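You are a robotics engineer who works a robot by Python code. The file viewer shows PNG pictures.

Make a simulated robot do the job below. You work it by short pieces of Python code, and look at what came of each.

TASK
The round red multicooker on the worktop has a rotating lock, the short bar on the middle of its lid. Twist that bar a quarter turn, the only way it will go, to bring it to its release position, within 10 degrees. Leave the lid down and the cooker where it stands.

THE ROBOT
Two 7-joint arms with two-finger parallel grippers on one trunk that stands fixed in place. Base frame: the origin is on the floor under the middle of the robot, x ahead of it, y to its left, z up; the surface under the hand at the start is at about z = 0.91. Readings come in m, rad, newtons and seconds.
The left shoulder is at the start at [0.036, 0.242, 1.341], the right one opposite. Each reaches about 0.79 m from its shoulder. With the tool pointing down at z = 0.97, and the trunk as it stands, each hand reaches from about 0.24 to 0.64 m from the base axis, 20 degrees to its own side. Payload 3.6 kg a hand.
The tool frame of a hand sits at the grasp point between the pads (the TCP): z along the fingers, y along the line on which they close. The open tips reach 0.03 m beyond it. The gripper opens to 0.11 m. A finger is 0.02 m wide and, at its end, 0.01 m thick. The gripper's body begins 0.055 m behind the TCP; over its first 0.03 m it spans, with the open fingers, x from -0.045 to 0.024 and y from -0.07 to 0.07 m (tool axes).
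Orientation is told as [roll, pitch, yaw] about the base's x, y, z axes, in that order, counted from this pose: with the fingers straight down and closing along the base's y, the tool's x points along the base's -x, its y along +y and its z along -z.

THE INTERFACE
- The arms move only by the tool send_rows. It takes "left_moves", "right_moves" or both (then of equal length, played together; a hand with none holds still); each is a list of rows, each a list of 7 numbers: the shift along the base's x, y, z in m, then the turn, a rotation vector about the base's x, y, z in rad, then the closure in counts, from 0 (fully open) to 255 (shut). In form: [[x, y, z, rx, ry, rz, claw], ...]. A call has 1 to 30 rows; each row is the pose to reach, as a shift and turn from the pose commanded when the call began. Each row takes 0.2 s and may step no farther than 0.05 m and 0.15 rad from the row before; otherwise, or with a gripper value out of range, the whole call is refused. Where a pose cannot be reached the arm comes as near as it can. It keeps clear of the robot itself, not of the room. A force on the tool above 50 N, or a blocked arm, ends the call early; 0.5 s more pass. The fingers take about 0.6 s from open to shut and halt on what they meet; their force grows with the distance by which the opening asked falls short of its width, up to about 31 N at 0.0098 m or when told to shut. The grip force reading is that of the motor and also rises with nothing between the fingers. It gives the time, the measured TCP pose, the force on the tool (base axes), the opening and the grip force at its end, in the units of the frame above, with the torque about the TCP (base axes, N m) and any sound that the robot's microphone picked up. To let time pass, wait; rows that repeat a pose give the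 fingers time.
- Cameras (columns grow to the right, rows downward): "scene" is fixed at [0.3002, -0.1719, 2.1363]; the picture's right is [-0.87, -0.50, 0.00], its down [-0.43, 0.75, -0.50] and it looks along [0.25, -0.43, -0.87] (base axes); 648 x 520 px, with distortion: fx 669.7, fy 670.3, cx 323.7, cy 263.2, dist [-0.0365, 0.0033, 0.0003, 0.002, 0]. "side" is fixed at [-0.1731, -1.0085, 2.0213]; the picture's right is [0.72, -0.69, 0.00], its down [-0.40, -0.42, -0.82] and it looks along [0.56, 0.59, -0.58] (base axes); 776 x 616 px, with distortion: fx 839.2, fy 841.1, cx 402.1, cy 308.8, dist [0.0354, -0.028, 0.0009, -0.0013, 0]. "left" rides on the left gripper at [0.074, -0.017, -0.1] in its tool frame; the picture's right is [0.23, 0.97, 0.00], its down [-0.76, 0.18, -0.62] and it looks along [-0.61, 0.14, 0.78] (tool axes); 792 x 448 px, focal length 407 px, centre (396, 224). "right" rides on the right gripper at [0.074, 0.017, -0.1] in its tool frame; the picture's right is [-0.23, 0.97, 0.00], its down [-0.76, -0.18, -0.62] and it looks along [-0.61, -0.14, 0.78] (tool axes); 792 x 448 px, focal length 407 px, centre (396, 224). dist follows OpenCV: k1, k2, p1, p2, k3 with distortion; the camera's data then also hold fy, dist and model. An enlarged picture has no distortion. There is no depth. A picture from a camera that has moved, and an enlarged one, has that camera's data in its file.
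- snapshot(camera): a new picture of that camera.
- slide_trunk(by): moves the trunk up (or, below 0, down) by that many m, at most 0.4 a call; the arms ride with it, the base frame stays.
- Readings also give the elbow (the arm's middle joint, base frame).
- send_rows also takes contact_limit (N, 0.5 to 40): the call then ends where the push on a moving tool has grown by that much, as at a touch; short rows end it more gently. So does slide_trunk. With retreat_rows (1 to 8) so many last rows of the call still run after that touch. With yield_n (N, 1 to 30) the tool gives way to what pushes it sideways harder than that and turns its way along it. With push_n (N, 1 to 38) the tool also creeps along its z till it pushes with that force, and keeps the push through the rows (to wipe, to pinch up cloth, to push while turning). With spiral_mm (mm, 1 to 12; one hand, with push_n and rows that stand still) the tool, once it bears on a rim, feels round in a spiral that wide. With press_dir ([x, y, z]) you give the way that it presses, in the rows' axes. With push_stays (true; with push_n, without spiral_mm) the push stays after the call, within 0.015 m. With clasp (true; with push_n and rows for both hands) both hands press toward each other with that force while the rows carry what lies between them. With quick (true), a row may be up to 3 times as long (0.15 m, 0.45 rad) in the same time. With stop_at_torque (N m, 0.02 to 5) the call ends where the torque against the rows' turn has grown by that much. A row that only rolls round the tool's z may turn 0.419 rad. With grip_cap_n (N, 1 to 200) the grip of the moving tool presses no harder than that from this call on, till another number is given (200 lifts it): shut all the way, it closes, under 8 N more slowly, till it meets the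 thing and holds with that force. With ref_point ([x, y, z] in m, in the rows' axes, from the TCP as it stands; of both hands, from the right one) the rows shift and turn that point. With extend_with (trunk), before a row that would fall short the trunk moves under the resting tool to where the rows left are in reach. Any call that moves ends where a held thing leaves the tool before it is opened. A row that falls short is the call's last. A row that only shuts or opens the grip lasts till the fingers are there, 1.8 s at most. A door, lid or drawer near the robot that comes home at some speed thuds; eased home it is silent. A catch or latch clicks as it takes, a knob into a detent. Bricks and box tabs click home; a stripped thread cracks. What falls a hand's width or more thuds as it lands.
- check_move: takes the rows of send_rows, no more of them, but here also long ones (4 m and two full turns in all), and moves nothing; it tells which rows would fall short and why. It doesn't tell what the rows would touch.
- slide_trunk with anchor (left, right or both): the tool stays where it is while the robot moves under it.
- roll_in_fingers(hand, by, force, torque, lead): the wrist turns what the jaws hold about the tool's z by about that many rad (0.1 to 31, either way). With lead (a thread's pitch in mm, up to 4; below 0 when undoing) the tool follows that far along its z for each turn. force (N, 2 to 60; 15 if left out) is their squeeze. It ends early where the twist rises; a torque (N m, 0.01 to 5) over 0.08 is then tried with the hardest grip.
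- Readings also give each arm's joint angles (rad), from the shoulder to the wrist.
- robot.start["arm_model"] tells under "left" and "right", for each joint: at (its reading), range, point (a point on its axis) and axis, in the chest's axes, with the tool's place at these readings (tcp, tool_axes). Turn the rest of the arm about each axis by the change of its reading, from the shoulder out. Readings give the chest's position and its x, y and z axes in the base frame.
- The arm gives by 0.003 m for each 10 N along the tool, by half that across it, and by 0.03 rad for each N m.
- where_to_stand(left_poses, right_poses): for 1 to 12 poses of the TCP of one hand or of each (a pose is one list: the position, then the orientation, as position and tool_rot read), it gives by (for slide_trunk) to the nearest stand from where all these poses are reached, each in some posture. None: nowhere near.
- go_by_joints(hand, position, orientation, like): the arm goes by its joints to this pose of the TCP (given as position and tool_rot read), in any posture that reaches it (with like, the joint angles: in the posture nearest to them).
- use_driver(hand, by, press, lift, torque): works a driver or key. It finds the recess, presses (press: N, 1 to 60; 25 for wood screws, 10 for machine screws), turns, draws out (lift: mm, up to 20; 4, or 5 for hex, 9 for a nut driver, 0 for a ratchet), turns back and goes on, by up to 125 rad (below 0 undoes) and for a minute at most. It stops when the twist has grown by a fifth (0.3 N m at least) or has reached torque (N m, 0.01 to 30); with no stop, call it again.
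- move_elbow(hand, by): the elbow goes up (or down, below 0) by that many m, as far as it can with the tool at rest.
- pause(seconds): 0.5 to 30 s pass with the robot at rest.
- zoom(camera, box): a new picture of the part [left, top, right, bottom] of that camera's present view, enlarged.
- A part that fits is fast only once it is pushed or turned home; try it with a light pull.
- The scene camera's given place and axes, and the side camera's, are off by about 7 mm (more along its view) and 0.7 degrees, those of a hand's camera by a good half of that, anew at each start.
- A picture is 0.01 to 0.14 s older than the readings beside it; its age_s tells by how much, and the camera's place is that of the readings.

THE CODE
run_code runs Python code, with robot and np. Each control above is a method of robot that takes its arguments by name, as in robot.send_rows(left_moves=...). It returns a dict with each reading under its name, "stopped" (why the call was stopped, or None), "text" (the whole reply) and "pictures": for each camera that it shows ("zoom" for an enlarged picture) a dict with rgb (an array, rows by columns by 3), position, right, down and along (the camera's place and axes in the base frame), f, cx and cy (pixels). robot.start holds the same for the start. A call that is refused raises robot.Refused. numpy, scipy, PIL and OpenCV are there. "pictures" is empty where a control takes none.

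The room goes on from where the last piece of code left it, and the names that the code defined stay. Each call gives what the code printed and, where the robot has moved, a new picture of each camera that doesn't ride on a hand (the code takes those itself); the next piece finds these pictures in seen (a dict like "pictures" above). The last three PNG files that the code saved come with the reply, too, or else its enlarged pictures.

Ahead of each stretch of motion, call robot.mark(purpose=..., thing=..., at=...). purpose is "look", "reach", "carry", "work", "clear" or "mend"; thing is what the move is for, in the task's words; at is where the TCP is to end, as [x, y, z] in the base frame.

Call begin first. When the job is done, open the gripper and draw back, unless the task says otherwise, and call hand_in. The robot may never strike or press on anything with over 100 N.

Request:
begin()

```text
The code runs in /workdir/runs/start0.
t: 0.0
left_position: [0.3424, -0.0611, 1.5187]
left_tool_rot: [-0.001, 0.0, 0.004]
left_wrist_force: [-1.1, -0.4, 0.5]
left_torque: [0.01, 0.0, -0.01]
left_width: 0.1099
left_finger_force: 0.2
left_joint angles: [2.573, -0.15, -1.738, 0.881, -1.599, 2.491, -2.986]
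left_elbow: [0.211, 0.1686, 1.5852]
right_position: [0.396, -0.4107, 1.534]
right_tool_rot: [0.0, 0.0, -0.003]
right_wrist_force: [-0.1, 0.2, 1.0]
right_torque: [0.01, 0.03, -0.02]
right_width: 0.11
right_finger_force: 0.1
right_joint angles: [-0.25, 2.56, 0.468, 1.028, -1.778, 2.604, 2.117]
right_elbow: [0.1405, -0.3992, 1.5875]
trunk travel left (down, up): [-0.455, 0.308]
chest position: [0.0167, -0.0012, 1.3416]
chest axes: [[0.999, 0.0, -0.0449], [0.0, 1.0, 0.0002], [0.0449, -0.0002, 0.999]]
at 0 s; pictures: scene, side
```

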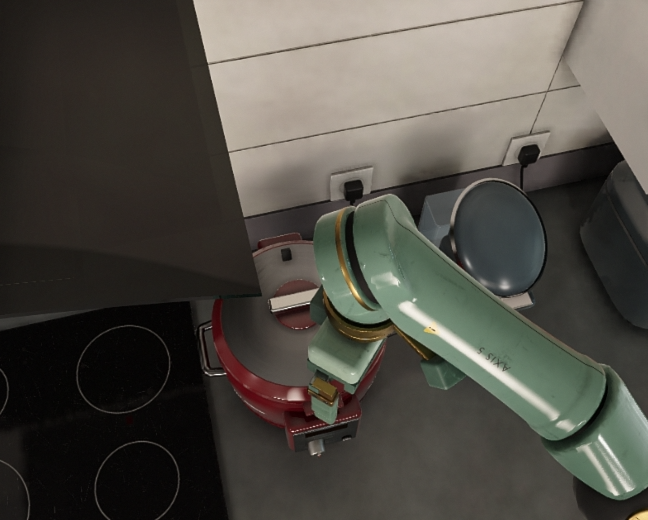

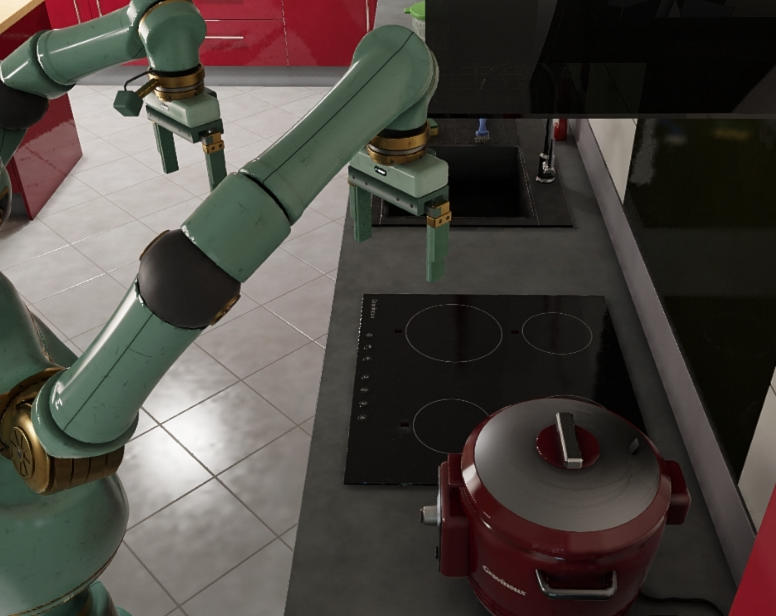

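```python
from PIL import Image
import json
print(robot.start.keys())
print(robot.start['arm_model'])
z1=robot.zoom(camera='scene',box=[230,230,370,350]); 
z2=robot.zoom(camera='side',box=[510,390,630,490])
z3=robot.snapshot(camera='right')
for z in (z1,z2,z3):
    print(z['text'])
    for k,p in z['pictures'].items():
        print(k,{a:(b if a!='rgb' else b.shape) for a,b in p.items()})
Image.fromarray(z1['pictures']['zoom']['rgb']).save('a.png')
Image.fromarray(z2['pictures']['zoom']['rgb']).save('b.png')
Image.fromarray(z3['pictures']['right']['rgb']).save('c.png')
```

```text
dict_keys(['stopped', 'text', 't', 'left_position', 'left_tool_rot', 'left_wrist_force', 'left_torque', 'left_width', 'left_finger_force', 'left_joint angles', 'left_elbow', 'right_position', 'right_tool_rot', 'right_wrist_force', 'right_torque', 'right_width', 'right_finger_force', 'right_joint angles', 'right_elbow', 'trunk travel left (down, up)', 'chest position', 'chest axes', 'pictures', 'arm_model'])
{'left': {'at': [2.57279, -0.14923, -1.738, 0.88226, -1.59855, 2.49058, -2.98678], 'range': [[-1.15192, 2.96706], [-0.40143, 2.56563], [-2.56563, 2.56563], [0.03491, 2.51327], [-2.86234, 2.86234], [-2.86234, 2.86234], [-3.00197, 3.00197]], 'point': [[0.0195, 0.174, 0.0002], [0.0195, 0.242, 0.0002], [0.0693, 0.2281, 0.0782], [0.1874, 0.1672, 0.254], [0.2338, 0.1038, 0.3103], [0.3093, -0.0621, 0.3819], [0.3117, -0.0622, 0.3269]], 'axis': [[0.0, -1.0, 0.0002], [-0.8427, 0.0001, 0.5384], [-0.5324, 0.1486, -0.8334], [0.8443, 0.1644, -0.5101], [-0.3856, 0.8473, -0.3651], [0.109, 0.8569, 0.5038], [-0.0437, 0.0019, 0.999]], 'slides': [False, False, False, False, False, False, False], 'tcp': [0.3176, -0.0625, 0.192], 'tool_axes': [[-0.999, -0.003, -0.0437], [-0.0029, 1.0, -0.0021], [0.0437, -0.0019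, -0.999]]}, 'right': {'at': [-0.24888, 2.55987, 0.46688, 1.02782, -1.77867, 2.60438, 2.11743], 'range': [[-1.15192, 2.96706], [-0.40143, 2.56563], [-2.56563, 2.56563], [0.03491, 2.51327], [-2.86234, 2.86234], [-2.86234, 2.86234], [-3.00197, 3.00197]], 'point': [[0.0195, -0.1734, 0.0003], [0.0195, -0.2414, 0.0003], [0.0387, -0.2928, 0.0761], [0.1106, -0.4018, 0.2536], [0.1847, -0.4177, 0.3137], [0.3608, -0.4102, 0.399], [0.3633, -0.4102, 0.344]], 'axis': [[0.0, -1.0, 0.0002], [-0.9693, 0.0001, 0.246], [0.2055, -0.5493, 0.81], [-0.3156, 0.7462, 0.5861], [0.8993, 0.0381, 0.4357], [0.7627, 0.4489, -0.4656], [0.0458, 0.0003, -0.999]], 'slides': [False, False, False, False, False, False, False], 'tcp': [0.3695, -0.4102, 0.2092], 'tool_axes': [[-0.999, 0.0019, -0.0458], [0.0018, 1.0, 0.0004], [0.0458, 0.0003, -0.999]]}}
4.33 times; it has an f, cx and cy of its own
zoom {'position': array([ 0.3002, -0.1719,  2.1363]), 'right': array([-0.8658, -0.5004,  0.    ]), 'down': array([-0.4343,  0.7514, -0.4968]), 'along': array([ 0.2486, -0.4301, -0.8679]), 'f': 2898.4, 'cx': 427.0, 'cy': 143.5, 'age_s': 0.014, 'rgb': (520, 648, 3)}
6.18 times; it has an f, cx and cy of its own
zoom {'position': array([-0.1731, -1.0085,  2.0213]), 'right': array([ 0.7235, -0.6903,  0.    ]), 'down': array([-0.3977, -0.4168, -0.8174]), 'along': array([ 0.5643,  0.5914, -0.5761]), 'f': 5187.4, 'cx': -648.1, 'cy': -499.2, 'age_s': 0.02, 'rgb': (616, 776, 3)}
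taken
right {'position': array([ 0.322 , -0.3947,  1.6325]), 'right': array([0.2292, 0.9733, 0.0019]), 'down': array([ 0.76  , -0.1803,  0.6243]), 'along': array([ 0.6081, -0.1417, -0.7811]), 'f': 406.7, 'cx': 396.0, 'cy': 224.0, 'age_s': 0.044, 'rgb': (448, 792, 3)}
at 0 s; pictures: a.png, b.png, c.png
```

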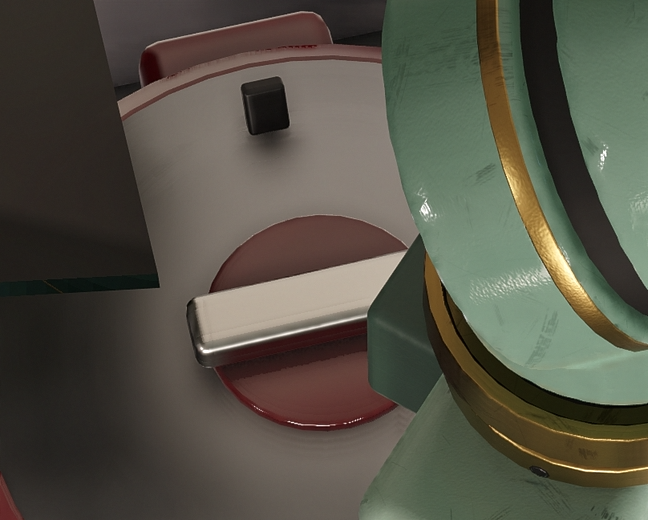

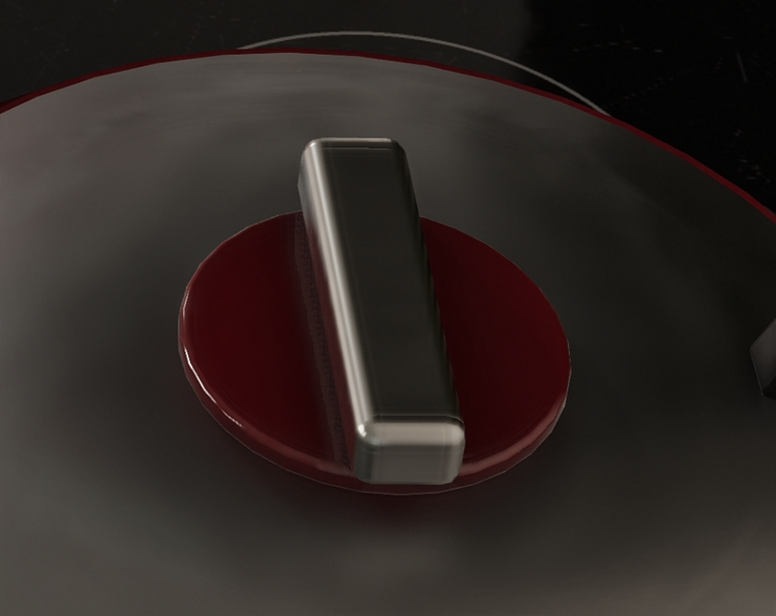

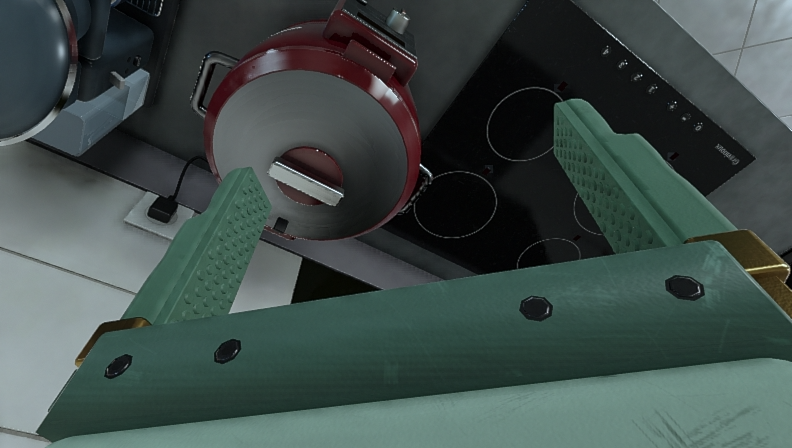

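```python
z4=robot.zoom(camera='right',box=[250,135,370,220])
P1=z1['pictures']['zoom'];P2=z2['pictures']['zoom'];P4=z4['pictures']['zoom']
print({a:(b if a!='rgb' else b.shape) for a,b in P4.items()})
Image.fromarray(P4['rgb']).save('a.png')
z5=robot.snapshot(camera='left')
Image.fromarray(z5['pictures']['left']['rgb']).save('b.png')
z6=robot.zoom(camera='side',box=[400,360,720,616])
Image.fromarray(z6['pictures']['zoom']['rgb']).save('c.png')
```

```text
{'position': array([ 0.322 , -0.3947,  1.6325]), 'right': array([0.2292, 0.9733, 0.0019]), 'down': array([ 0.76  , -0.1803,  0.6243]), 'along': array([ 0.6081, -0.1417, -0.7811]), 'f': 2143.5, 'cx': 849.3, 'cy': 469.1, 'age_s': 0.044, 'rgb': (448, 792, 3)}
at 0 s; pictures: a.png, b.png, c.png
```

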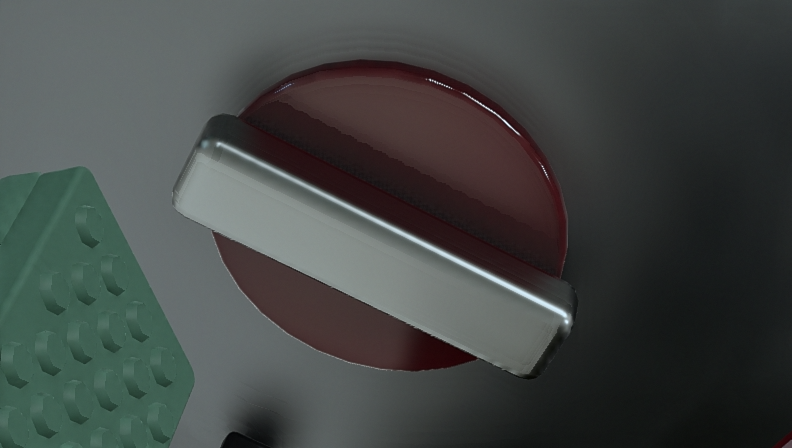

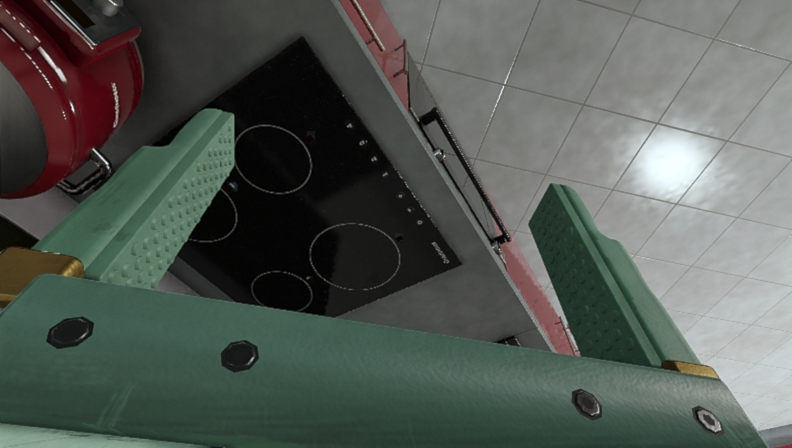

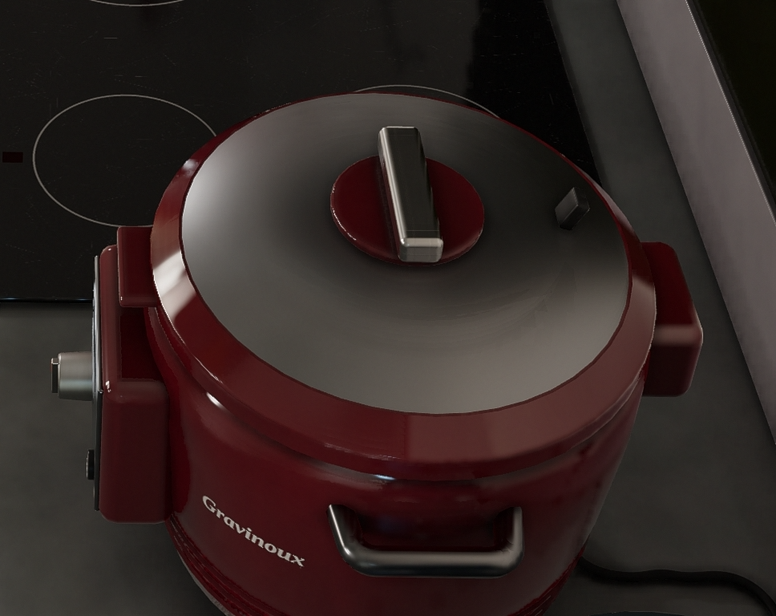

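```python
def ray(P,u,v):
    d=P['along']+P['right']*(u-P['cx'])/P['f']+P['down']*(v-P['cy'])/P['f']
    return np.array(P['position']),d/np.linalg.norm(d)
def tri(obs):
    A=np.zeros((3,3));b=np.zeros(3);R=[ray(*o) for o in obs]
    for o,d in R:
        M=np.eye(3)-np.outer(d,d);A+=M;b+=M@o
    X=np.linalg.solve(A,b)
    return X,[np.linalg.norm(np.cross(X-o,d)).round(4) for o,d in R]
def onz(P,u,v,z):
    o,d=ray(P,u,v);return o+d*(z-o[2])/d[2]
def proj(P,X):
    d=np.array(X)-P['position'];z=d@P['along']
    return np.array([P['cx']+P['f']*(d@P['right'])/z,P['cy']+P['f']*(d@P['down'])/z])
A=tri([(P2,411,427),(P4,190,173)]);print(A)
B=tri([(P2,356,141),(P4,550,348)]);print(B)
print(tri([(P2,356,141),(P4,550,348),(P1,197,326)]))
print(tri([(P2,356,141),(P1,197,326)]))
print(tri([(P4,550,348),(P1,197,326)]))
print('disc',tri([(P2,374,345),(P4,388,220),(P1,320,319)]))
for z in (1.19,1.20,1.21,1.22,1.23):
  print(z)
  for P,pts in((P2,[(312,141),(400,141),(361,428),(461,428)]),(P4,[(570,320),(531,377),(203,143),(174,203)])):
    q=[onz(P,*p,z) for p in pts];a=(q[0]+q[1])/2;b=(q[2]+q[3])/2
    print(' ',((a+b)/2).round(4),np.linalg.norm(a-b).round(4),np.degrees(np.arctan2(*(a-b)[1::-1])).round(1),np.linalg.norm(q[0]-q[1]).round(4),np.linalg.norm(q[2]-q[3]).round(4))
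```

```text
(array([ 0.52998641, -0.59298285,  1.22365726]), [np.float64(0.004), np.float64(0.004)])
(array([ 0.59331348, -0.53028604,  1.2239734 ]), [np.float64(0.004), np.float64(0.004)])
(array([ 0.59696932, -0.52733817,  1.21844988]), [np.float64(0.0052), np.float64(0.0052), np.float64(0.0049)])
(array([ 0.60008868, -0.52511873,  1.21757025]), [np.float64(0.0041), np.float64(0.0041)])
(array([ 0.60316417, -0.53287185,  1.19971454]), [np.float64(0.0034), np.float64(0.0034)])
disc (array([ 0.56558848, -0.55934324,  1.19884861]), [np.float64(0.0047), np.float64(0.0055), np.float64(0.0049)])
1.19
  [ 0.5981 -0.5426  1.19  ] 0.0941 44.7 0.0208 0.0222
  [ 0.5768 -0.5734  1.19  ] 0.0964 44.6 0.021 0.0193
1.2
  [ 0.5888 -0.5482  1.2   ] 0.093 44.7 0.0206 0.0219
  [ 0.5711 -0.5694  1.2   ] 0.0942 44.6 0.0205 0.0188
1.21
  [ 0.5795 -0.5538  1.21  ] 0.0919 44.7 0.0203 0.0217
  [ 0.5653 -0.5654  1.21  ] 0.092 44.6 0.0201 0.0184
1.22
  [ 0.5703 -0.5594  1.22  ] 0.0907 44.7 0.0201 0.0214
  [ 0.5596 -0.5613  1.22  ] 0.0898 44.6 0.0196 0.018
1.23
  [ 0.561  -0.5651  1.23  ] 0.0896 44.7 0.0198 0.0211
  [ 0.5538 -0.5573  1.23  ] 0.0877 44.6 0.0191 0.0175
at 0 s; pictures: none, as the robot has not moved
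```

```python
S=robot.start['pictures']
print(tri([(S['scene'],261,295),(S['side'],432,117)]))
for z in (1.5,1.55,1.6,1.65): print(z,onz(S['scene'],261,295,z).round(3),onz(S['scene'],0,315,z).round(3),onz(S['side'],432,117,z).round(3),onz(S['side'],776,117,z).round(3))
p0=np.array(robot.start['right_position'])
d=np.array([0.563,-0.562,1.232])-p0
y=np.radians(44.7)
for s in (1,-1):
    r=robot.check_move(right_moves=[[d[0],d[1],d[2]+0.07,0,0,y,100],[*d,0,0,y,100],[*d,0,0,y+s*0.8,100],[*d,0,0,y+s*1.62,100]])
    print(r['text'])
```

```text
(array([ 0.47690774, -0.36839108,  1.64386756]), [np.float64(0.0067), np.float64(0.0067)])
1.5 [ 0.521 -0.42   1.5  ] [ 0.745 -0.263  1.5  ] [ 0.739 -0.122  1.5  ] [ 1.136 -0.501  1.5  ]
1.55 [ 0.503 -0.4    1.55 ] [ 0.71  -0.256  1.55 ] [ 0.651 -0.207  1.55 ] [ 1.01 -0.55  1.55]
1.6 [ 0.486 -0.381  1.6  ] [ 0.675 -0.249  1.6  ] [ 0.564 -0.292  1.6  ] [ 0.885 -0.598  1.6  ]
1.65 [ 0.469 -0.361  1.65 ] [ 0.64  -0.242  1.65 ] [ 0.476 -0.377  1.65 ] [ 0.759 -0.647  1.65 ]
right hand would fall short: row 1, 2, 3, 4 (row 1: joint 2 at its end (1 is at the shoulder); short by 0.07 m and 0.157 rad; no clear posture reaches the last pose from here; it does with the tool turned by [0.017, -0.524, 0.0] rad about the base axes; with extend_with the robot looks for a place from which the rows are in reach)
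right hand would fall short: row 1, 2, 3, 4 (row 1: joint 2 at its end (1 is at the shoulder); short by 0.07 m and 0.157 rad; no clear posture reaches the last pose from here; it does with the tool turned by [-0.035, -0.524, 0.0] rad about the base axes; with extend_with the robot looks for a place from which the rows are in reach)
at 0 s; pictures: scene, side
```

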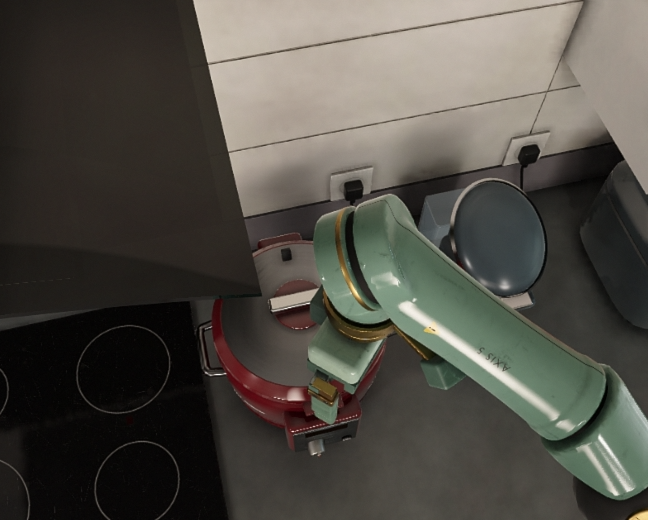

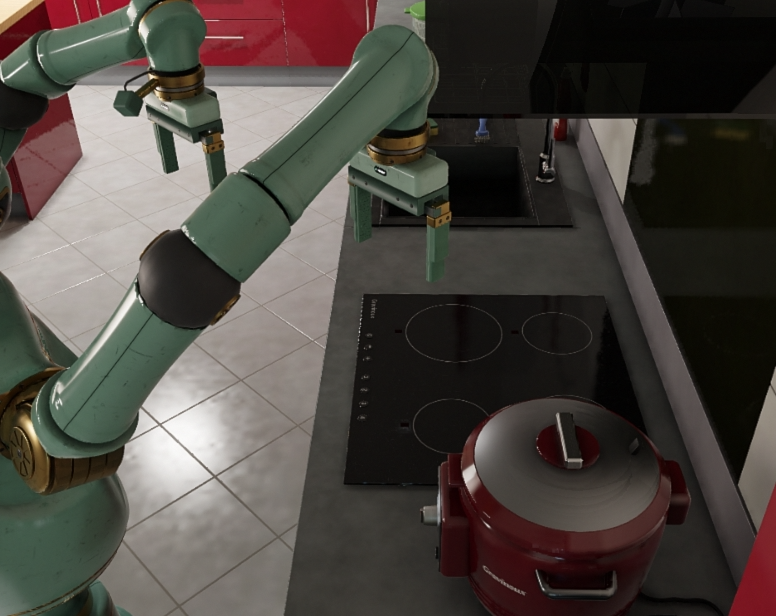

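```python
poses=[[0.563,-0.562,1.30,0,0,y],[0.563,-0.562,1.23,0,0,y],[0.563,-0.562,1.23,0,0,y+1.6],[0.563,-0.562,1.23,0,0,y-1.6]]
r=robot.where_to_stand(right_poses=poses);print(r)
for p in poses:
    print(robot.where_to_stand(right_poses=[p])['text'])
    print('L',robot.where_to_stand(left_poses=[p])['text'])
```

```text
{'stopped': None, 'text': 'by: None', 'by': None, 'pictures': {}}
by: None
L by: None
by: None
L by: None
by: None
L by: None
by: None
L by: None
at 0 s; pictures: scene, side
```

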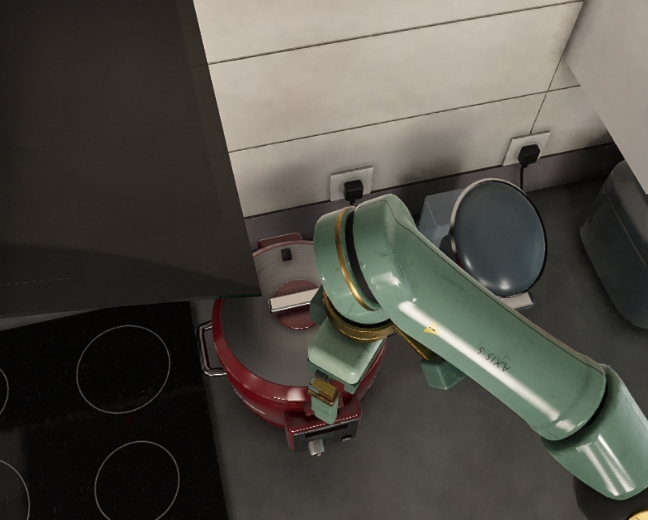

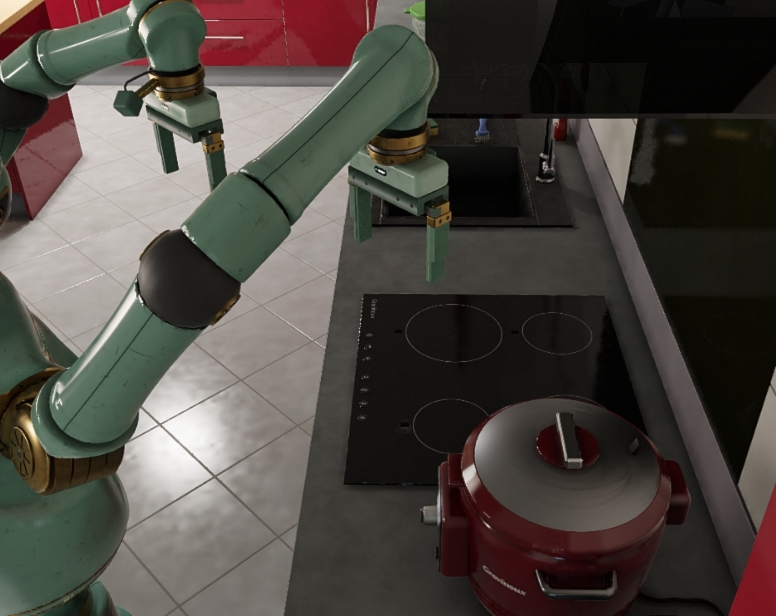

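```python
from scipy.spatial.transform import Rotation as Rot
C=np.array([0.563,-0.562,1.208])
sh=np.array([0.036,-0.243,1.341])
R0=np.diag([-1.,1,-1])
def pose(yaw,tilt,az=np.radians(-31.3),back=0.022,C=C):
    ax=np.array([np.sin(az),-np.cos(az),0])  # turns -z toward az
    R=Rot.from_rotvec(ax*tilt)*Rot.from_rotvec([0,0,yaw])
    zt=R.apply([0,0,-1])
    return C-zt*back,R
print(pose(0,0.3)[1].apply([0,0,-1]))
for t in (4,6,8,10,12,15,20,25):
    out=[]
    for yy in (y-1.6,y,y+1.6):
        p,R=pose(yy,np.radians(t))
        out.append(robot.where_to_stand(right_poses=[[*p,*R.as_euler('xyz')]])['by'])
    print(t,out)
M=robot.start['arm_model']['right']
pt=np.array(M['point']);axs=np.array(M['axis']);at=np.array(M['at']);rng=np.array(M['range'])
def fk(q,cp=np.array(robot.start['chest position']),ca=np.array(robot.start['chest axes'])):
    R=np.eye(3);t=np.zeros(3);pts=[]
    for i in range(7):
        pts.append(R@pt[i]+t)
        Ri=Rot.from_rotvec(axs[i]/np.linalg.norm(axs[i])*(q[i]-at[i])).as_matrix()
        t=R@(pt[i]-Ri@pt[i])+t;R=R@Ri
    p=R@np.array(M['tcp'])+t;T=R@np.array(M['tool_axes']).T
    return cp+ca.T@p,ca.T@T,np.array([cp+ca.T@x for x in pts])
print(fk(at))
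for e in (0.035,0.2,0.3,0.4,0.5,0.6,0.8,1.03):
    q=at.copy();q[3]=e;pp=fk(q)[2];print(e,np.linalg.norm(pp[5]-pp[1]))
```

```text
[ 0.25250985 -0.1535284  -0.95533649]
4 [None, None, None]
6 [None, None, None]
8 [None, None, None]
10 [None, None, None]
12 [None, None, None]
15 [0.0, 0.0, 0.0]
20 [0.0, 0.0, 0.0]
25 [0.0, 0.0, 0.0]
(array([ 0.39522358, -0.41144184,  1.53391821]), array([[-1.00005742e+00,  1.81616000e-03,  8.99100000e-04],
       [ 1.90916000e-03,  9.99999920e-01,  4.99800000e-04],
       [-8.98720000e-04,  5.18780000e-04, -1.00005736e+00]]), array([[ 0.03619397, -0.17460006,  1.34098947],
       [ 0.03619397, -0.24260006,  1.34097587],
       [ 0.05877819, -0.29401522,  1.41582771],
       [ 0.13857604, -0.40305072,  1.5899001 ],
       [ 0.21530043, -0.41896274,  1.64660973],
       [ 0.3950543 , -0.4114798 ,  1.72391904],
       [ 0.3950823 , -0.4114688 ,  1.66886179]]))
0.035 0.6009541852238575
0.2 0.6028546837686438
0.3 0.602013455623281
0.4 0.5996698622785193
0.5 0.5958297871415688
0.6 0.5905028732150119
0.8 0.5754457538925093
1.03 0.5510475614189927
at 0 s; pictures: scene, side
```

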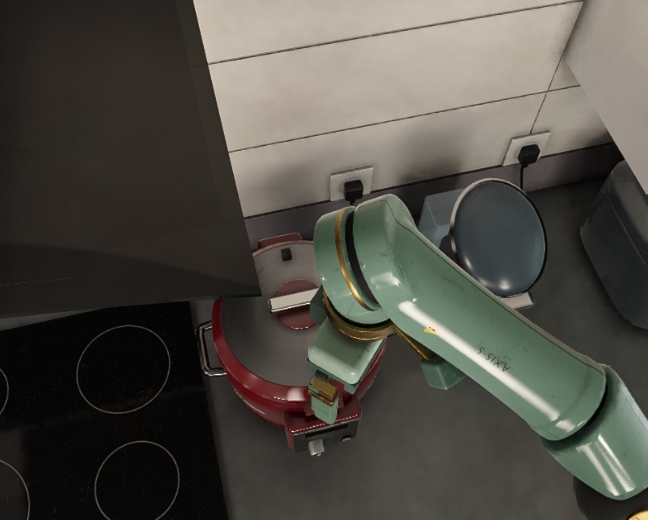

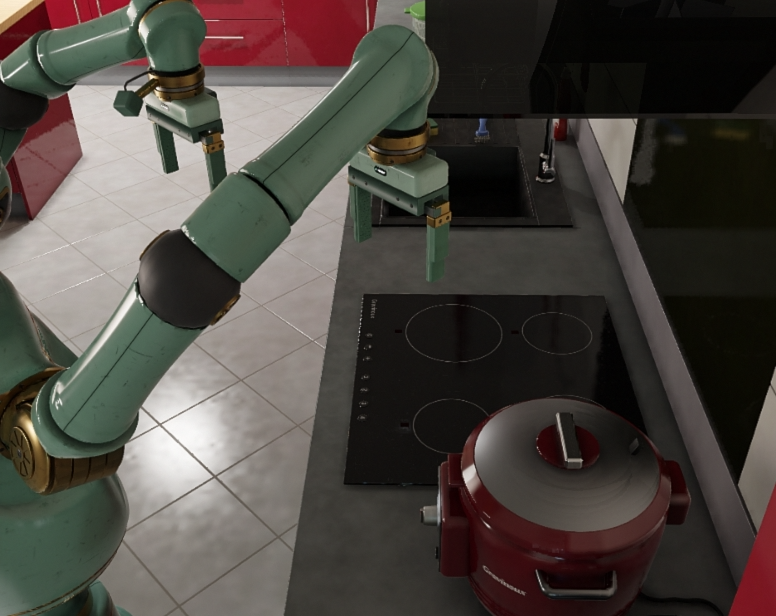

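```python
Rs=Rot.from_euler('xyz',robot.start['right_tool_rot'])
def row(p,R,g,pb=None,Rb=None):
    pb=p0 if pb is None else pb; Rb=Rs if Rb is None else Rb
    return [*map(float,p-pb),*map(float,(R*Rb.inv()).as_rotvec()),g]
for t in (6,8,10,12,14,16,20,25):
  for s in (1,-1):
    tt=np.radians(t)
    rows=[row(*pose(y,tt,back=0.08),100),row(*pose(y,tt),100)]+[row(*pose(y+s*a,tt),100) for a in (0.4,0.8,1.2,1.62)]
    print(t,s,robot.check_move(right_moves=rows)['text'])
```

```text
6 1 every row is in reach
6 -1 every row is in reach
8 1 every row is in reach
8 -1 right hand would fall short: row 6 (row 6: joint 2, 7 at its end (1 is at the shoulder); short by 0.002 m and 0.087 rad; another posture of the arm reaches the last pose; with extend_with the robot looks for a place from which the rows are in reach)
10 1 every row is in reach
10 -1 right hand would fall short: row 6 (row 6: joint 1, 7 at its end (1 is at the shoulder); short by 0.001 m and 0.262 rad; another posture of the arm reaches the last pose; with extend_with the robot looks for a place from which the rows are in reach)
12 1 every row is in reach
12 -1 right hand would fall short: row 6 (row 6: joint 1, 7 at its end (1 is at the shoulder); short by 0.0 m and 0.332 rad; another posture of the arm reaches the last pose; with extend_with the robot looks for a place from which the rows are in reach)
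14 1 every row is in reach
14 -1 right hand would fall short: row 6 (row 6: joint 1, 7 at its end (1 is at the shoulder); short by 0.001 m and 0.367 rad; another posture of the arm reaches the last pose; with extend_with the robot looks for a place from which the rows are in reach)
16 1 every row is in reach
16 -1 right hand would fall short: row 6 (row 6: joint 1, 7 at its end (1 is at the shoulder); short by 0.002 m and 0.419 rad; another posture of the arm reaches the last pose; with extend_with the robot looks for a place from which the rows are in reach)
20 1 every row is in reach
20 -1 right hand would fall short: row 5, 6 (row 5: joint 1, 7 at its end (1 is at the shoulder); short by 0.001 m and 0.122 rad; another posture of the arm reaches the last pose; with extend_with the robot looks for a place from which the rows are in reach)
25 1 every row is in reach
25 -1 right hand would fall short: row 5, 6 (row 5: joint 1, 7 at its end (1 is at the shoulder); short by 0.001 m and 0.227 rad; another posture of the arm reaches the last pose; with extend_with the robot looks for a place from which the rows are in reach)
at 0 s; pictures: scene, side
```

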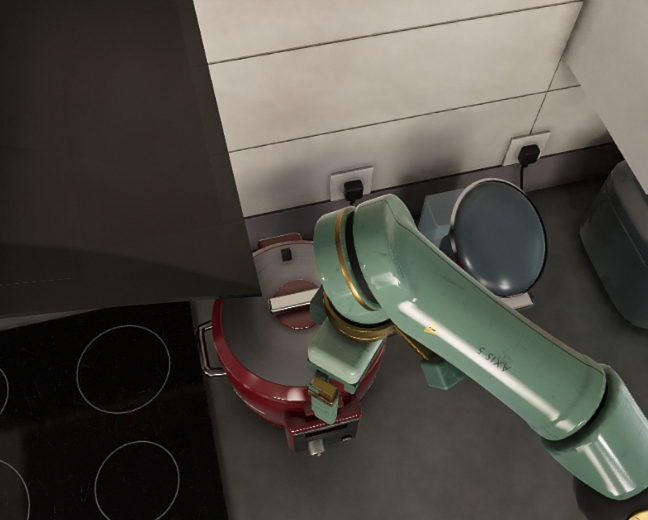

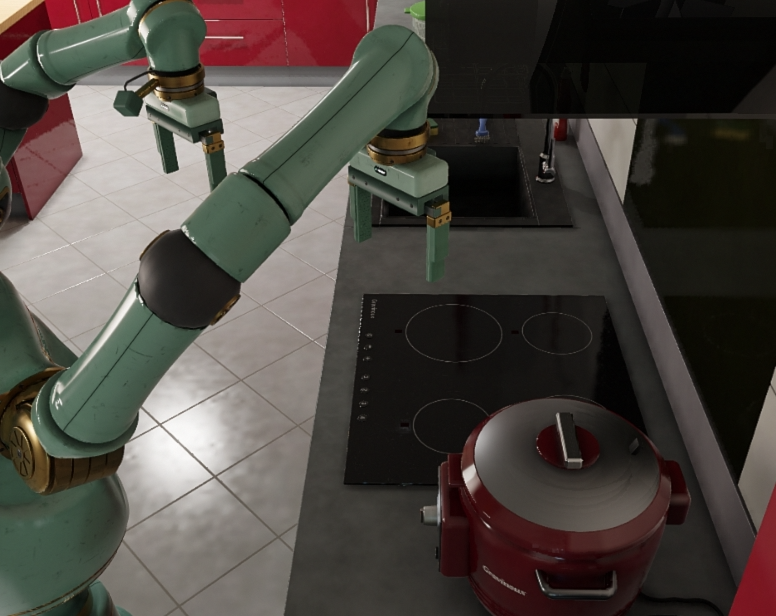

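```python
tt=np.radians(8)
ph,Rh=pose(y,tt,back=0.075)
zt=Rh.apply([0,0,-1])
b0,b1,b2,b3=p0,p0+np.array([-0.003,-0.01,-0.11]),ph-zt*0.07,ph
N=15;rows=[]
rv=(Rh*Rs.inv()).as_rotvec()
for i in range(1,N+1):
    u=i/N;s=u*u*(3-2*u)
    p=(1-s)**3*b0+3*(1-s)**2*s*b1+3*(1-s)*s*s*b2+s**3*b3
    rows.append([*map(float,p-p0),*map(float,rv*s),int(round(150*s))])
print(np.linalg.norm(np.diff(np.array(rows)[:,:3],axis=0),axis=1).max())
ck=robot.check_move(right_moves=rows)['text'];print(ck)
for s in (1,-1):
    print(s,robot.check_move(right_moves=rows+[row(*pose(y,tt),150)]+[row(*pose(y+s*a,tt),150) for a in (0.4,0.8,1.2,1.57)])['text'])
if ck.startswith('every'):
    robot.mark(purpose='reach',thing='lock bar on the multicooker lid',at=[float(v) for v in pose(y,tt,back=0.027)[0]])
    r=robot.send_rows(right_moves=rows);print(r['text'])
    H=robot.snapshot(camera='right')['pictures']['right']
    Image.fromarray(H['rgb']).save('a.png')
```

```text
0.039432340449331624
every row is in reach
1 every row is in reach
-1 every row is in reach
t: 3.5
left_position: [0.3424, -0.0611, 1.5189]
left_tool_rot: [-0.001, 0.0, 0.004]
left_wrist_force: [-0.1, 0.6, -0.6]
left_torque: [0.02, 0.02, 0.02]
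left_width: 0.1099
left_finger_force: 0.2
left_joint angles: [2.573, -0.15, -1.738, 0.881, -1.599, 2.492, -2.988]
left_elbow: [0.211, 0.1686, 1.5852]
right_position: [0.5533, -0.557, 1.2826]
right_tool_rot: [-0.137, -0.033, 0.787]
right_wrist_force: [-0.4, -0.5, 0.3]
right_torque: [0.03, 0.0, 0.01]
right_width: 0.045
right_finger_force: 0.1
right_joint angles: [-1.042, 2.417, 0.735, 0.553, -1.569, 1.805, 1.491]
right_elbow: [0.2636, -0.4328, 1.4349]
right joints allow a turn about the tool's z of: [1.396, -4.363]
trunk travel left (down, up): [-0.455, 0.308]
chest position: [0.0167, -0.0012, 1.3417]
chest axes: [[0.999, 0.0001, -0.0448], [-0.0001, 1.0, 0.0002], [0.0448, -0.0002, 0.999]]
at 4 s; pictures: scene, side, a.png
```

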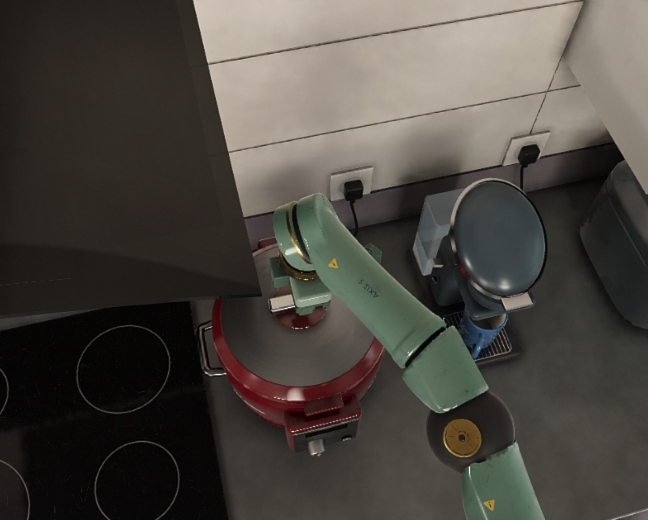

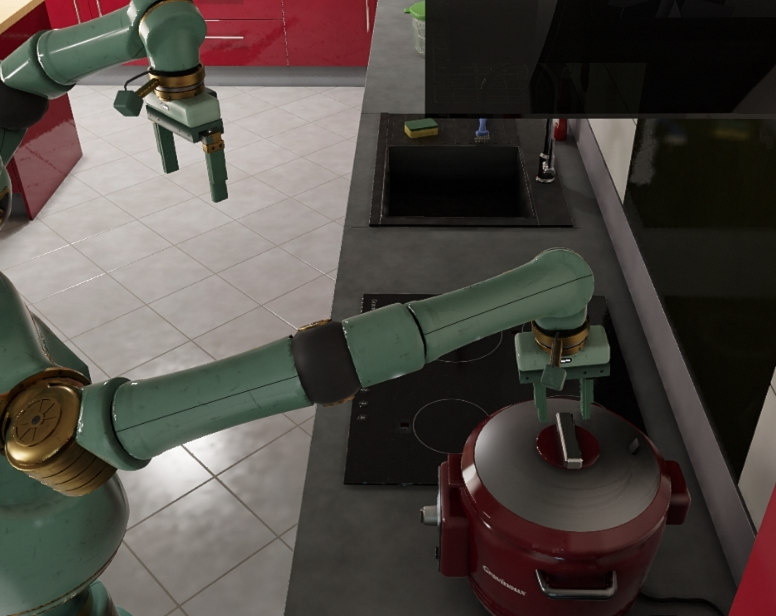

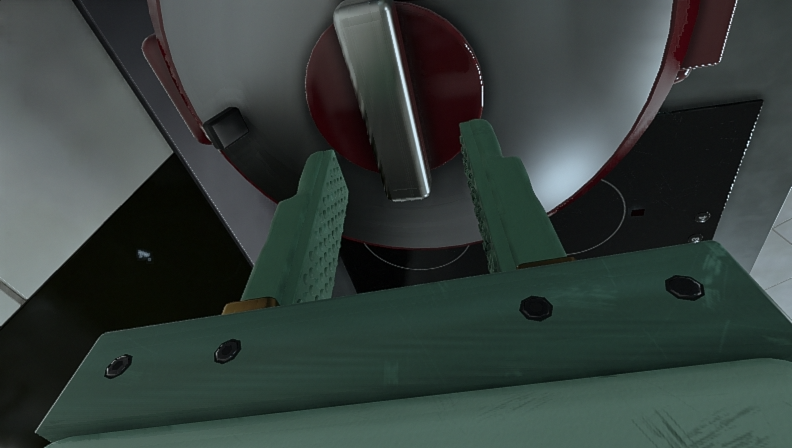

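```python
H2=robot.zoom(camera='right',box=[200,0,590,220])['pictures']['zoom']
S2=robot.zoom(camera='side',box=[505,380,630,480])['pictures']['zoom']
Image.fromarray(H2['rgb']).resize((1584,896),Image.LANCZOS).save('a.png')
Image.fromarray(S2['rgb']).save('b.png')
pm=np.array(r['right_position']);Rm=Rot.from_euler('xyz',r['right_tool_rot']).as_matrix()@R0
for sy in (-1,1):
  for yy in (0.0225,0.0325):
    for sx in (-1,1):
        X=pm+Rm@np.array([sx*0.01,sy*yy,0.03]);print(sx,sy*yy,(proj(H2,X)*2).round(),proj(S2,X).round())
print({a:(b if a!='rgb' else b.shape) for a,b in H2.items()})
```

```text
-1 -0.0225 [592. 807.] [475. 218.]
1 -0.0225 [523. 627.] [489. 284.]
-1 -0.0325 [493. 827.] [522. 214.]
1 -0.0325 [417. 650.] [536. 280.]
-1 0.0225 [1059.  716.] [266. 235.]
1 0.0225 [1027.  519.] [277. 301.]
-1 0.0325 [1168.  694.] [220. 239.]
1 0.0325 [1146.  494.] [230. 305.]
{'position': array([ 0.4766, -0.5898,  1.3769]), 'right': array([-0.5176,  0.8462, -0.1264]), 'down': array([0.5873, 0.4589, 0.6667]), 'along': array([ 0.6222,  0.2708, -0.7345]), 'f': 825.9, 'cx': 398.0, 'cy': 454.9, 'age_s': 0.033, 'rgb': (448, 792, 3)}
at 4 s; pictures: a.png, b.png
```

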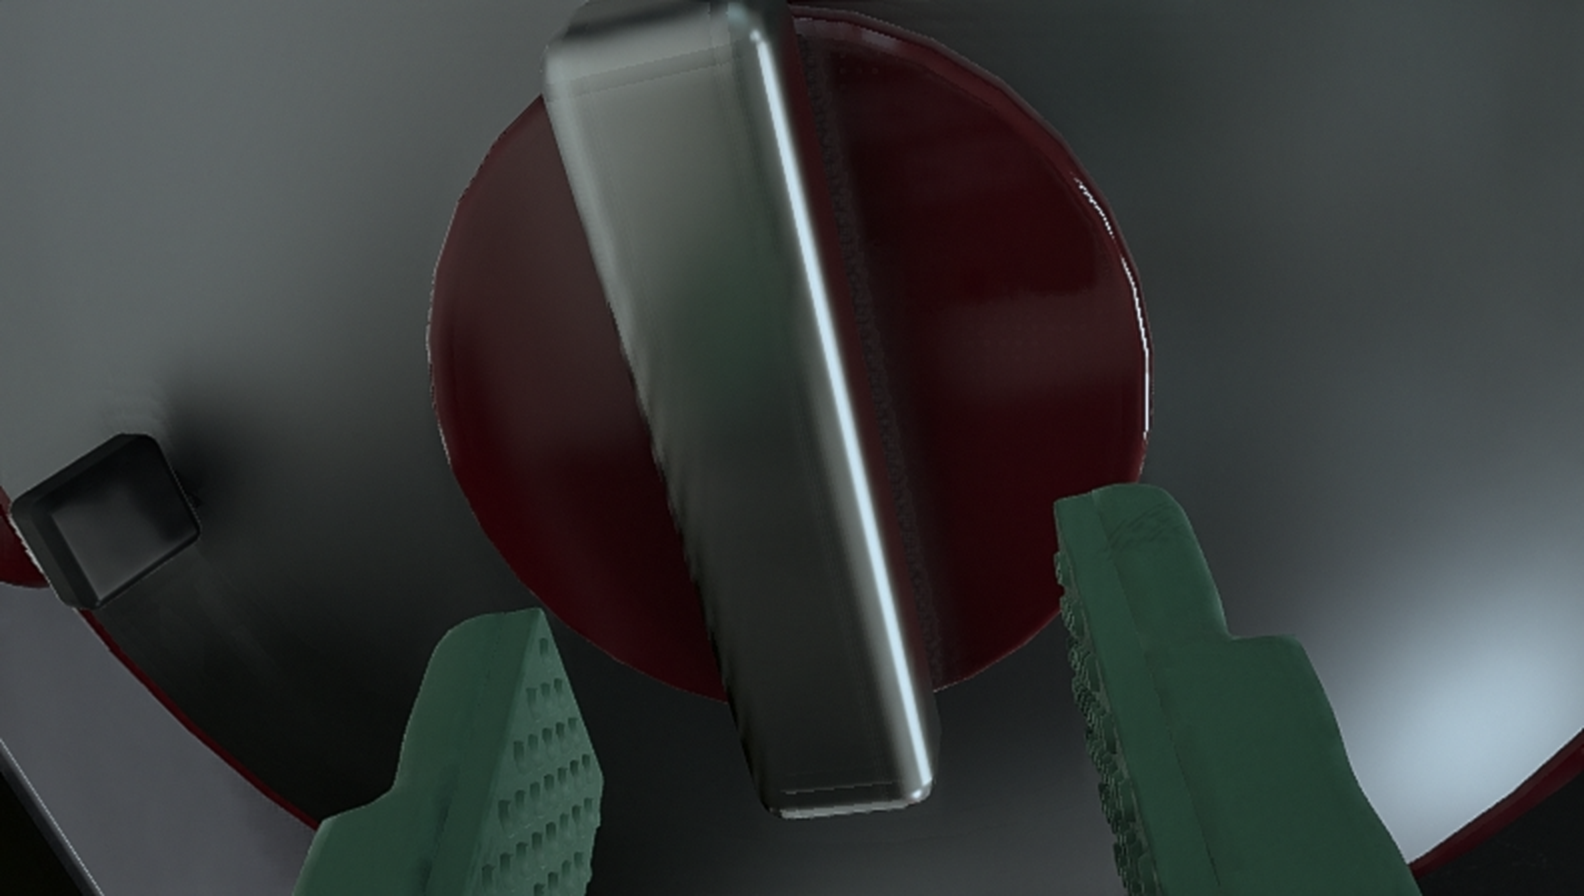

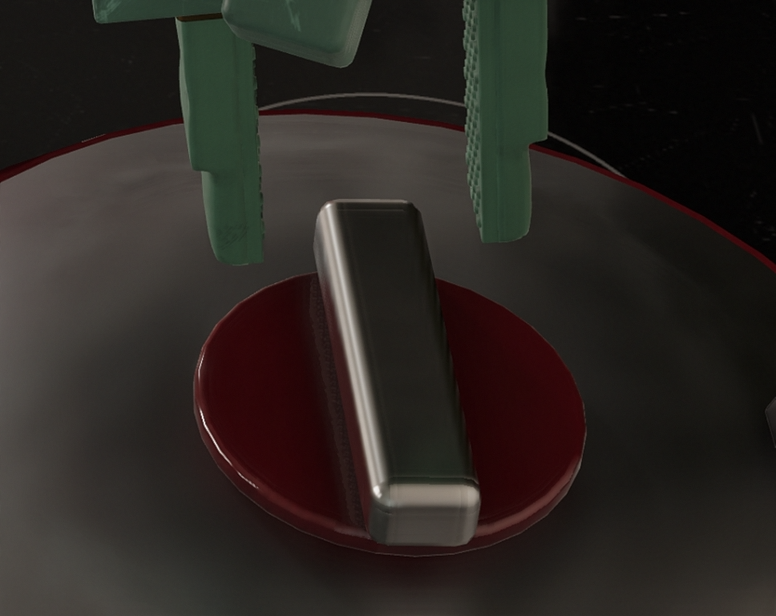

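```python
from scipy.optimize import least_squares
def adj(P,e):
    B=np.array([P['right'],P['down'],P['along']]).T
    Bn=B@Rot.from_rotvec(e[3:]).as_matrix()
    Q=dict(P);Q['position']=P['position']+B@e[:3];Q['right'],Q['down'],Q['along']=Bn.T;return Q
h=lambda u,v:(u/2,v/2)
def res(x):
    eh,es,ec=x[:6],x[6:12],x[12:18];cx,cy,zt_,L,an,zd,rd,hw=x[18:]
    h2,p4,s2,p2,p1=adj(H2,eh),adj(P4,eh),adj(S2,es),adj(P2,es),adj(P1,ec)
    o=[eh[:3]/0.0025,eh[3:]/0.005,es[:3]/0.005,es[3:]/0.008,ec[:3]/0.005,ec[3:]/0.008]
    def pr(P,X,uv,s):
        dep=(X-P['position'])@P['along'];o.append((proj(P,X)-uv)*dep/P['f']/s)
    T=lambda a,b:pm+Rm@np.array([a,b,0.03])
    pr(h2,T(.01,-hw),h(540,608),.0008);pr(h2,T(.01,hw),h(1054,500),.0008);pr(h2,T(-.01,-hw),h(604,778),.0008)
    pr(s2,T(.01,-hw),(482,242),.001);pr(s2,T(.01,hw),(263,262),.001)
    dd=np.array([np.cos(an),np.sin(an),0]);c=np.array([cx,cy,zt_]);A=c-dd*L/2;B=c+dd*L/2
    pr(p2,A,(411,427),.001);pr(p4,A,(190,173),.001);pr(h2,A,h(652,42),.001)
    pr(p2,B,(356,141),.001);pr(p4,B,(550,348),.001);pr(p1,B,(197,326),.0015);pr(h2,B,h(848,811),.001)
    for P,pts in((h2,[h(541,95),h(460,200),h(428,340),h(450,465),h(520,578),h(620,660),h(720,698),h(940,689),h(1030,640)]),
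                 (p2,[(298,211),(250,226),(205,259),(430,217),(490,242),(545,295)]),
                 (p4,[(213,233),(240,290),(300,343),(400,371),(470,360)]),
                 (p1,[(211,288),(245,240),(320,214),(400,240)])):
        o.append(np.array([(np.linalg.norm(onz(P,*p,zd)[:2]-c[:2])-rd)/.0007 for p in pts]))
    return np.concatenate(o)
x0=np.r_[np.zeros(18),.563,-.562,1.218,.09,y,1.199,.042,.023]
sol=least_squares(res,x0,x_scale=0.01)
print(sol.x[:18].round(4));print(sol.x[18:].round(4),np.degrees(sol.x[22]),sol.cost)
print(np.sqrt(np.diag(np.linalg.inv(sol.jac.T@sol.jac)))[18:].round(4))
```

```text
[-0.0019  0.0019 -0.0005 -0.0015  0.0008 -0.0015  0.0016  0.0024 -0.0009
 -0.0042  0.0007  0.0058  0.0014 -0.0023  0.0002  0.0056  0.0042  0.0007]
[ 0.5654 -0.5661  1.2155  0.0905  0.7775  1.1989  0.0422  0.0231] 44.54772089506474 5.829372118067867
[0.0012 0.0007 0.0018 0.001  0.01   0.0021 0.0006 0.0004]
at 4 s; pictures: none, as the robot has not moved
```

```python
C=np.array([0.5654,-0.5661,1.211]);y=np.radians(44.6)
def gp(a,back=0.024): return pose(y+a,tt,back=back,C=C)
pg,Rg=gp(0)
pc,Rc=ph,Rh
rows=[]
for f,l in ((0.25,0.5),(0.5,0.85),(0.75,1),(0.9,1),(1,1)):
    dv=pg-ph;al=zt*(dv@zt)
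    rows.append(row(ph+al*f+(dv-al)*l,Rg,165,pc,Rc))
for s in (1,-1):
    print(s,robot.check_move(right_moves=rows+[row(*gp(s*a),165,pc,Rc) for a in (0.4,0.8,1.2,1.57)])['text'])
robot.mark(purpose='reach',thing='lock bar on the multicooker lid',at=[float(v) for v in pg])
r=robot.send_rows(right_moves=rows,contact_limit=5);print(r['text'])
H3=robot.zoom(camera='right',box=[200,30,590,280])['pictures']['zoom']
S3=robot.zoom(camera='side',box=[505,380,630,480])['pictures']['zoom']
Image.fromarray(H3['rgb']).save('a.png');Image.fromarray(S3['rgb']).save('b.png')
```

```text
1 every row is in reach
-1 every row is in reach
t: 6.3
left_position: [0.3425, -0.0612, 1.5188]
left_tool_rot: [-0.001, 0.0, 0.004]
left_wrist_force: [0.2, -0.4, -0.9]
left_torque: [0.01, -0.03, 0.02]
left_width: 0.1099
left_finger_force: 0.0
left_joint angles: [2.573, -0.15, -1.738, 0.881, -1.599, 2.492, -2.988]
left_elbow: [0.211, 0.1686, 1.5852]
right_position: [0.5626, -0.5645, 1.2343]
right_tool_rot: [-0.137, -0.032, 0.787]
right_wrist_force: [0.2, 0.2, 0.0]
right_torque: [0.0, 0.03, 0.0]
right_width: 0.039
right_finger_force: 0.1
right_joint angles: [-1.162, 2.423, 0.763, 0.496, -1.506, 1.71, 1.501]
right_elbow: [0.2758, -0.4309, 1.4094]
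right joints allow a turn about the tool's z of: [1.396, -4.538]
trunk travel left (down, up): [-0.455, 0.308]
chest position: [0.0168, -0.0013, 1.3416]
chest axes: [[0.999, 0.0, -0.045], [0.0, 1.0, 0.0003], [0.045, -0.0003, 0.999]]
at 6 s; pictures: scene, side, a.png, b.png
```

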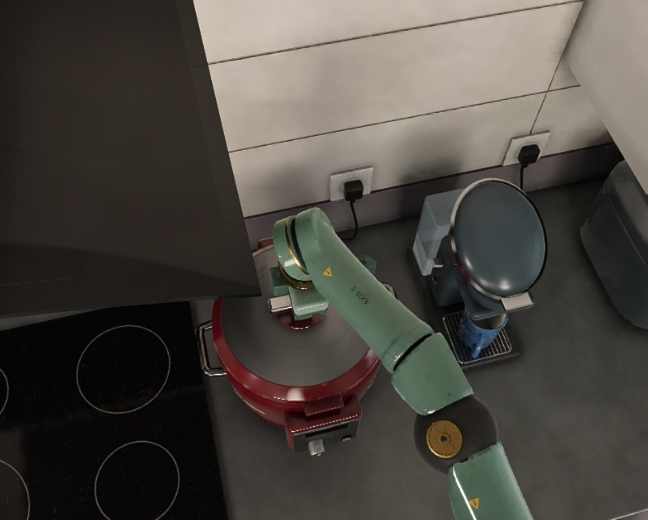

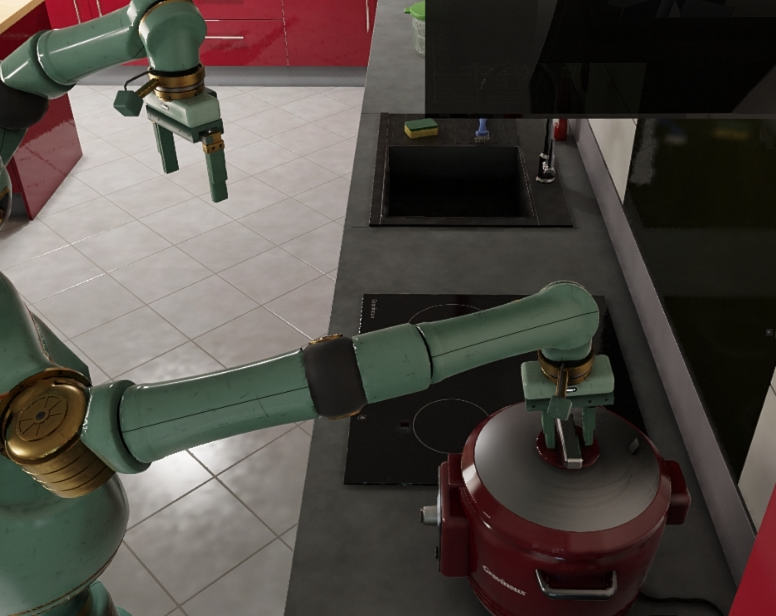

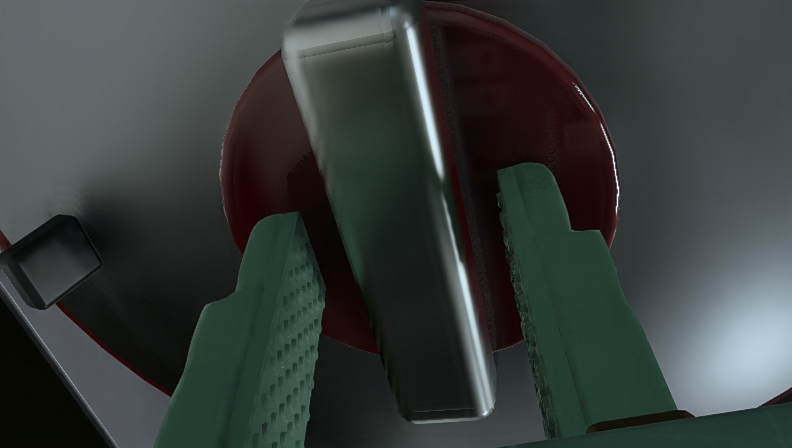

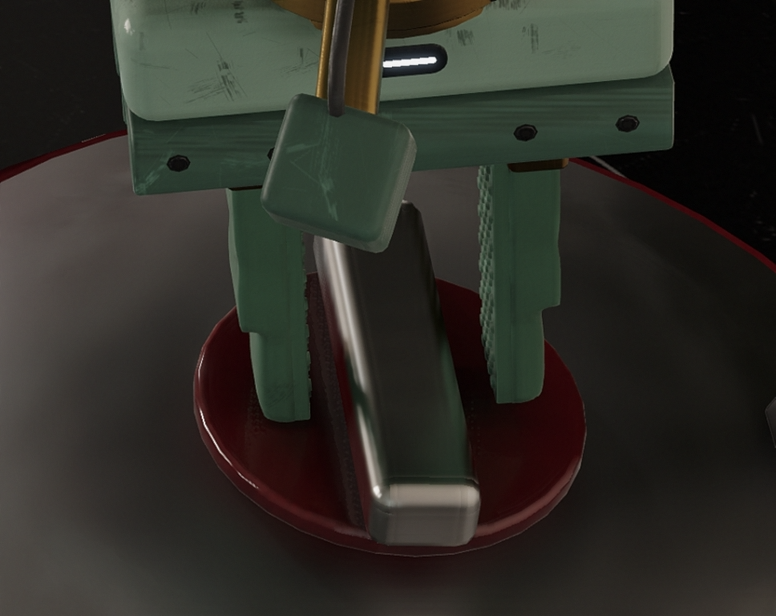

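```python
def show(r):
    print('\n'.join(l for l in r['text'].split('\n') if not l.startswith(('left','chest','trunk'))))
def pics():
    a=robot.zoom(camera='right',box=[200,30,590,280])['pictures']['zoom']
    b=robot.zoom(camera='side',box=[505,380,630,480])['pictures']['zoom']
    Image.fromarray(a['rgb']).save('a.png');Image.fromarray(b['rgb']).save('b.png');return a,b
pc,Rc=pg,Rg
r=robot.send_rows(right_moves=[[0,0,0,0,0,0,255]],grip_cap_n=25);show(r)
if np.linalg.norm(r['right_wrist_force'])<12:
    robot.mark(purpose='work',thing='lock bar on the multicooker lid',at=[float(v) for v in pg])
    r=robot.send_rows(right_moves=[row(*gp(a),255,pc,Rc) for a in (0.03,0.06,0.10,0.14,0.18,0.22)],stop_at_torque=0.4);show(r)
H4,S4=pics()
```

```text
t: 7.3
right_position: [0.5627, -0.5641, 1.2347]
right_tool_rot: [-0.137, -0.033, 0.787]
right_wrist_force: [3.2, -2.0, 1.2]
right_mean force: [1.44, -0.36, 0.84]
right_torque: [0.03, 0.0, 0.02]
right_width: 0.0255
right_finger_force: 24.4
right_joint angles: [-1.157, 2.417, 0.763, 0.508, -1.508, 1.707, 1.508]
right_elbow: [0.2745, -0.429, 1.4109]
right joints allow a turn about the tool's z of: [1.396, -4.538]
t: 8.2
right_position: [0.5627, -0.5643, 1.2347]
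right_tool_rot: [-0.133, -0.037, 0.79]
right_wrist_force: [3.3, -2.1, -0.7]
right_torque: [0.11, 0.27, -0.05]
right_width: 0.0255
right_finger_force: 24.4
right_joint angles: [-1.159, 2.421, 0.759, 0.501, -1.497, 1.71, 1.496]
right_elbow: [0.2746, -0.4336, 1.4094]
right joints allow a turn about the tool's z of: [1.396, -4.363]
stopped in row 3 (right hand): the torque grew by the amount asked; the commanded pose is now the measured one
at 8 s; pictures: scene, side, a.png, b.png
```

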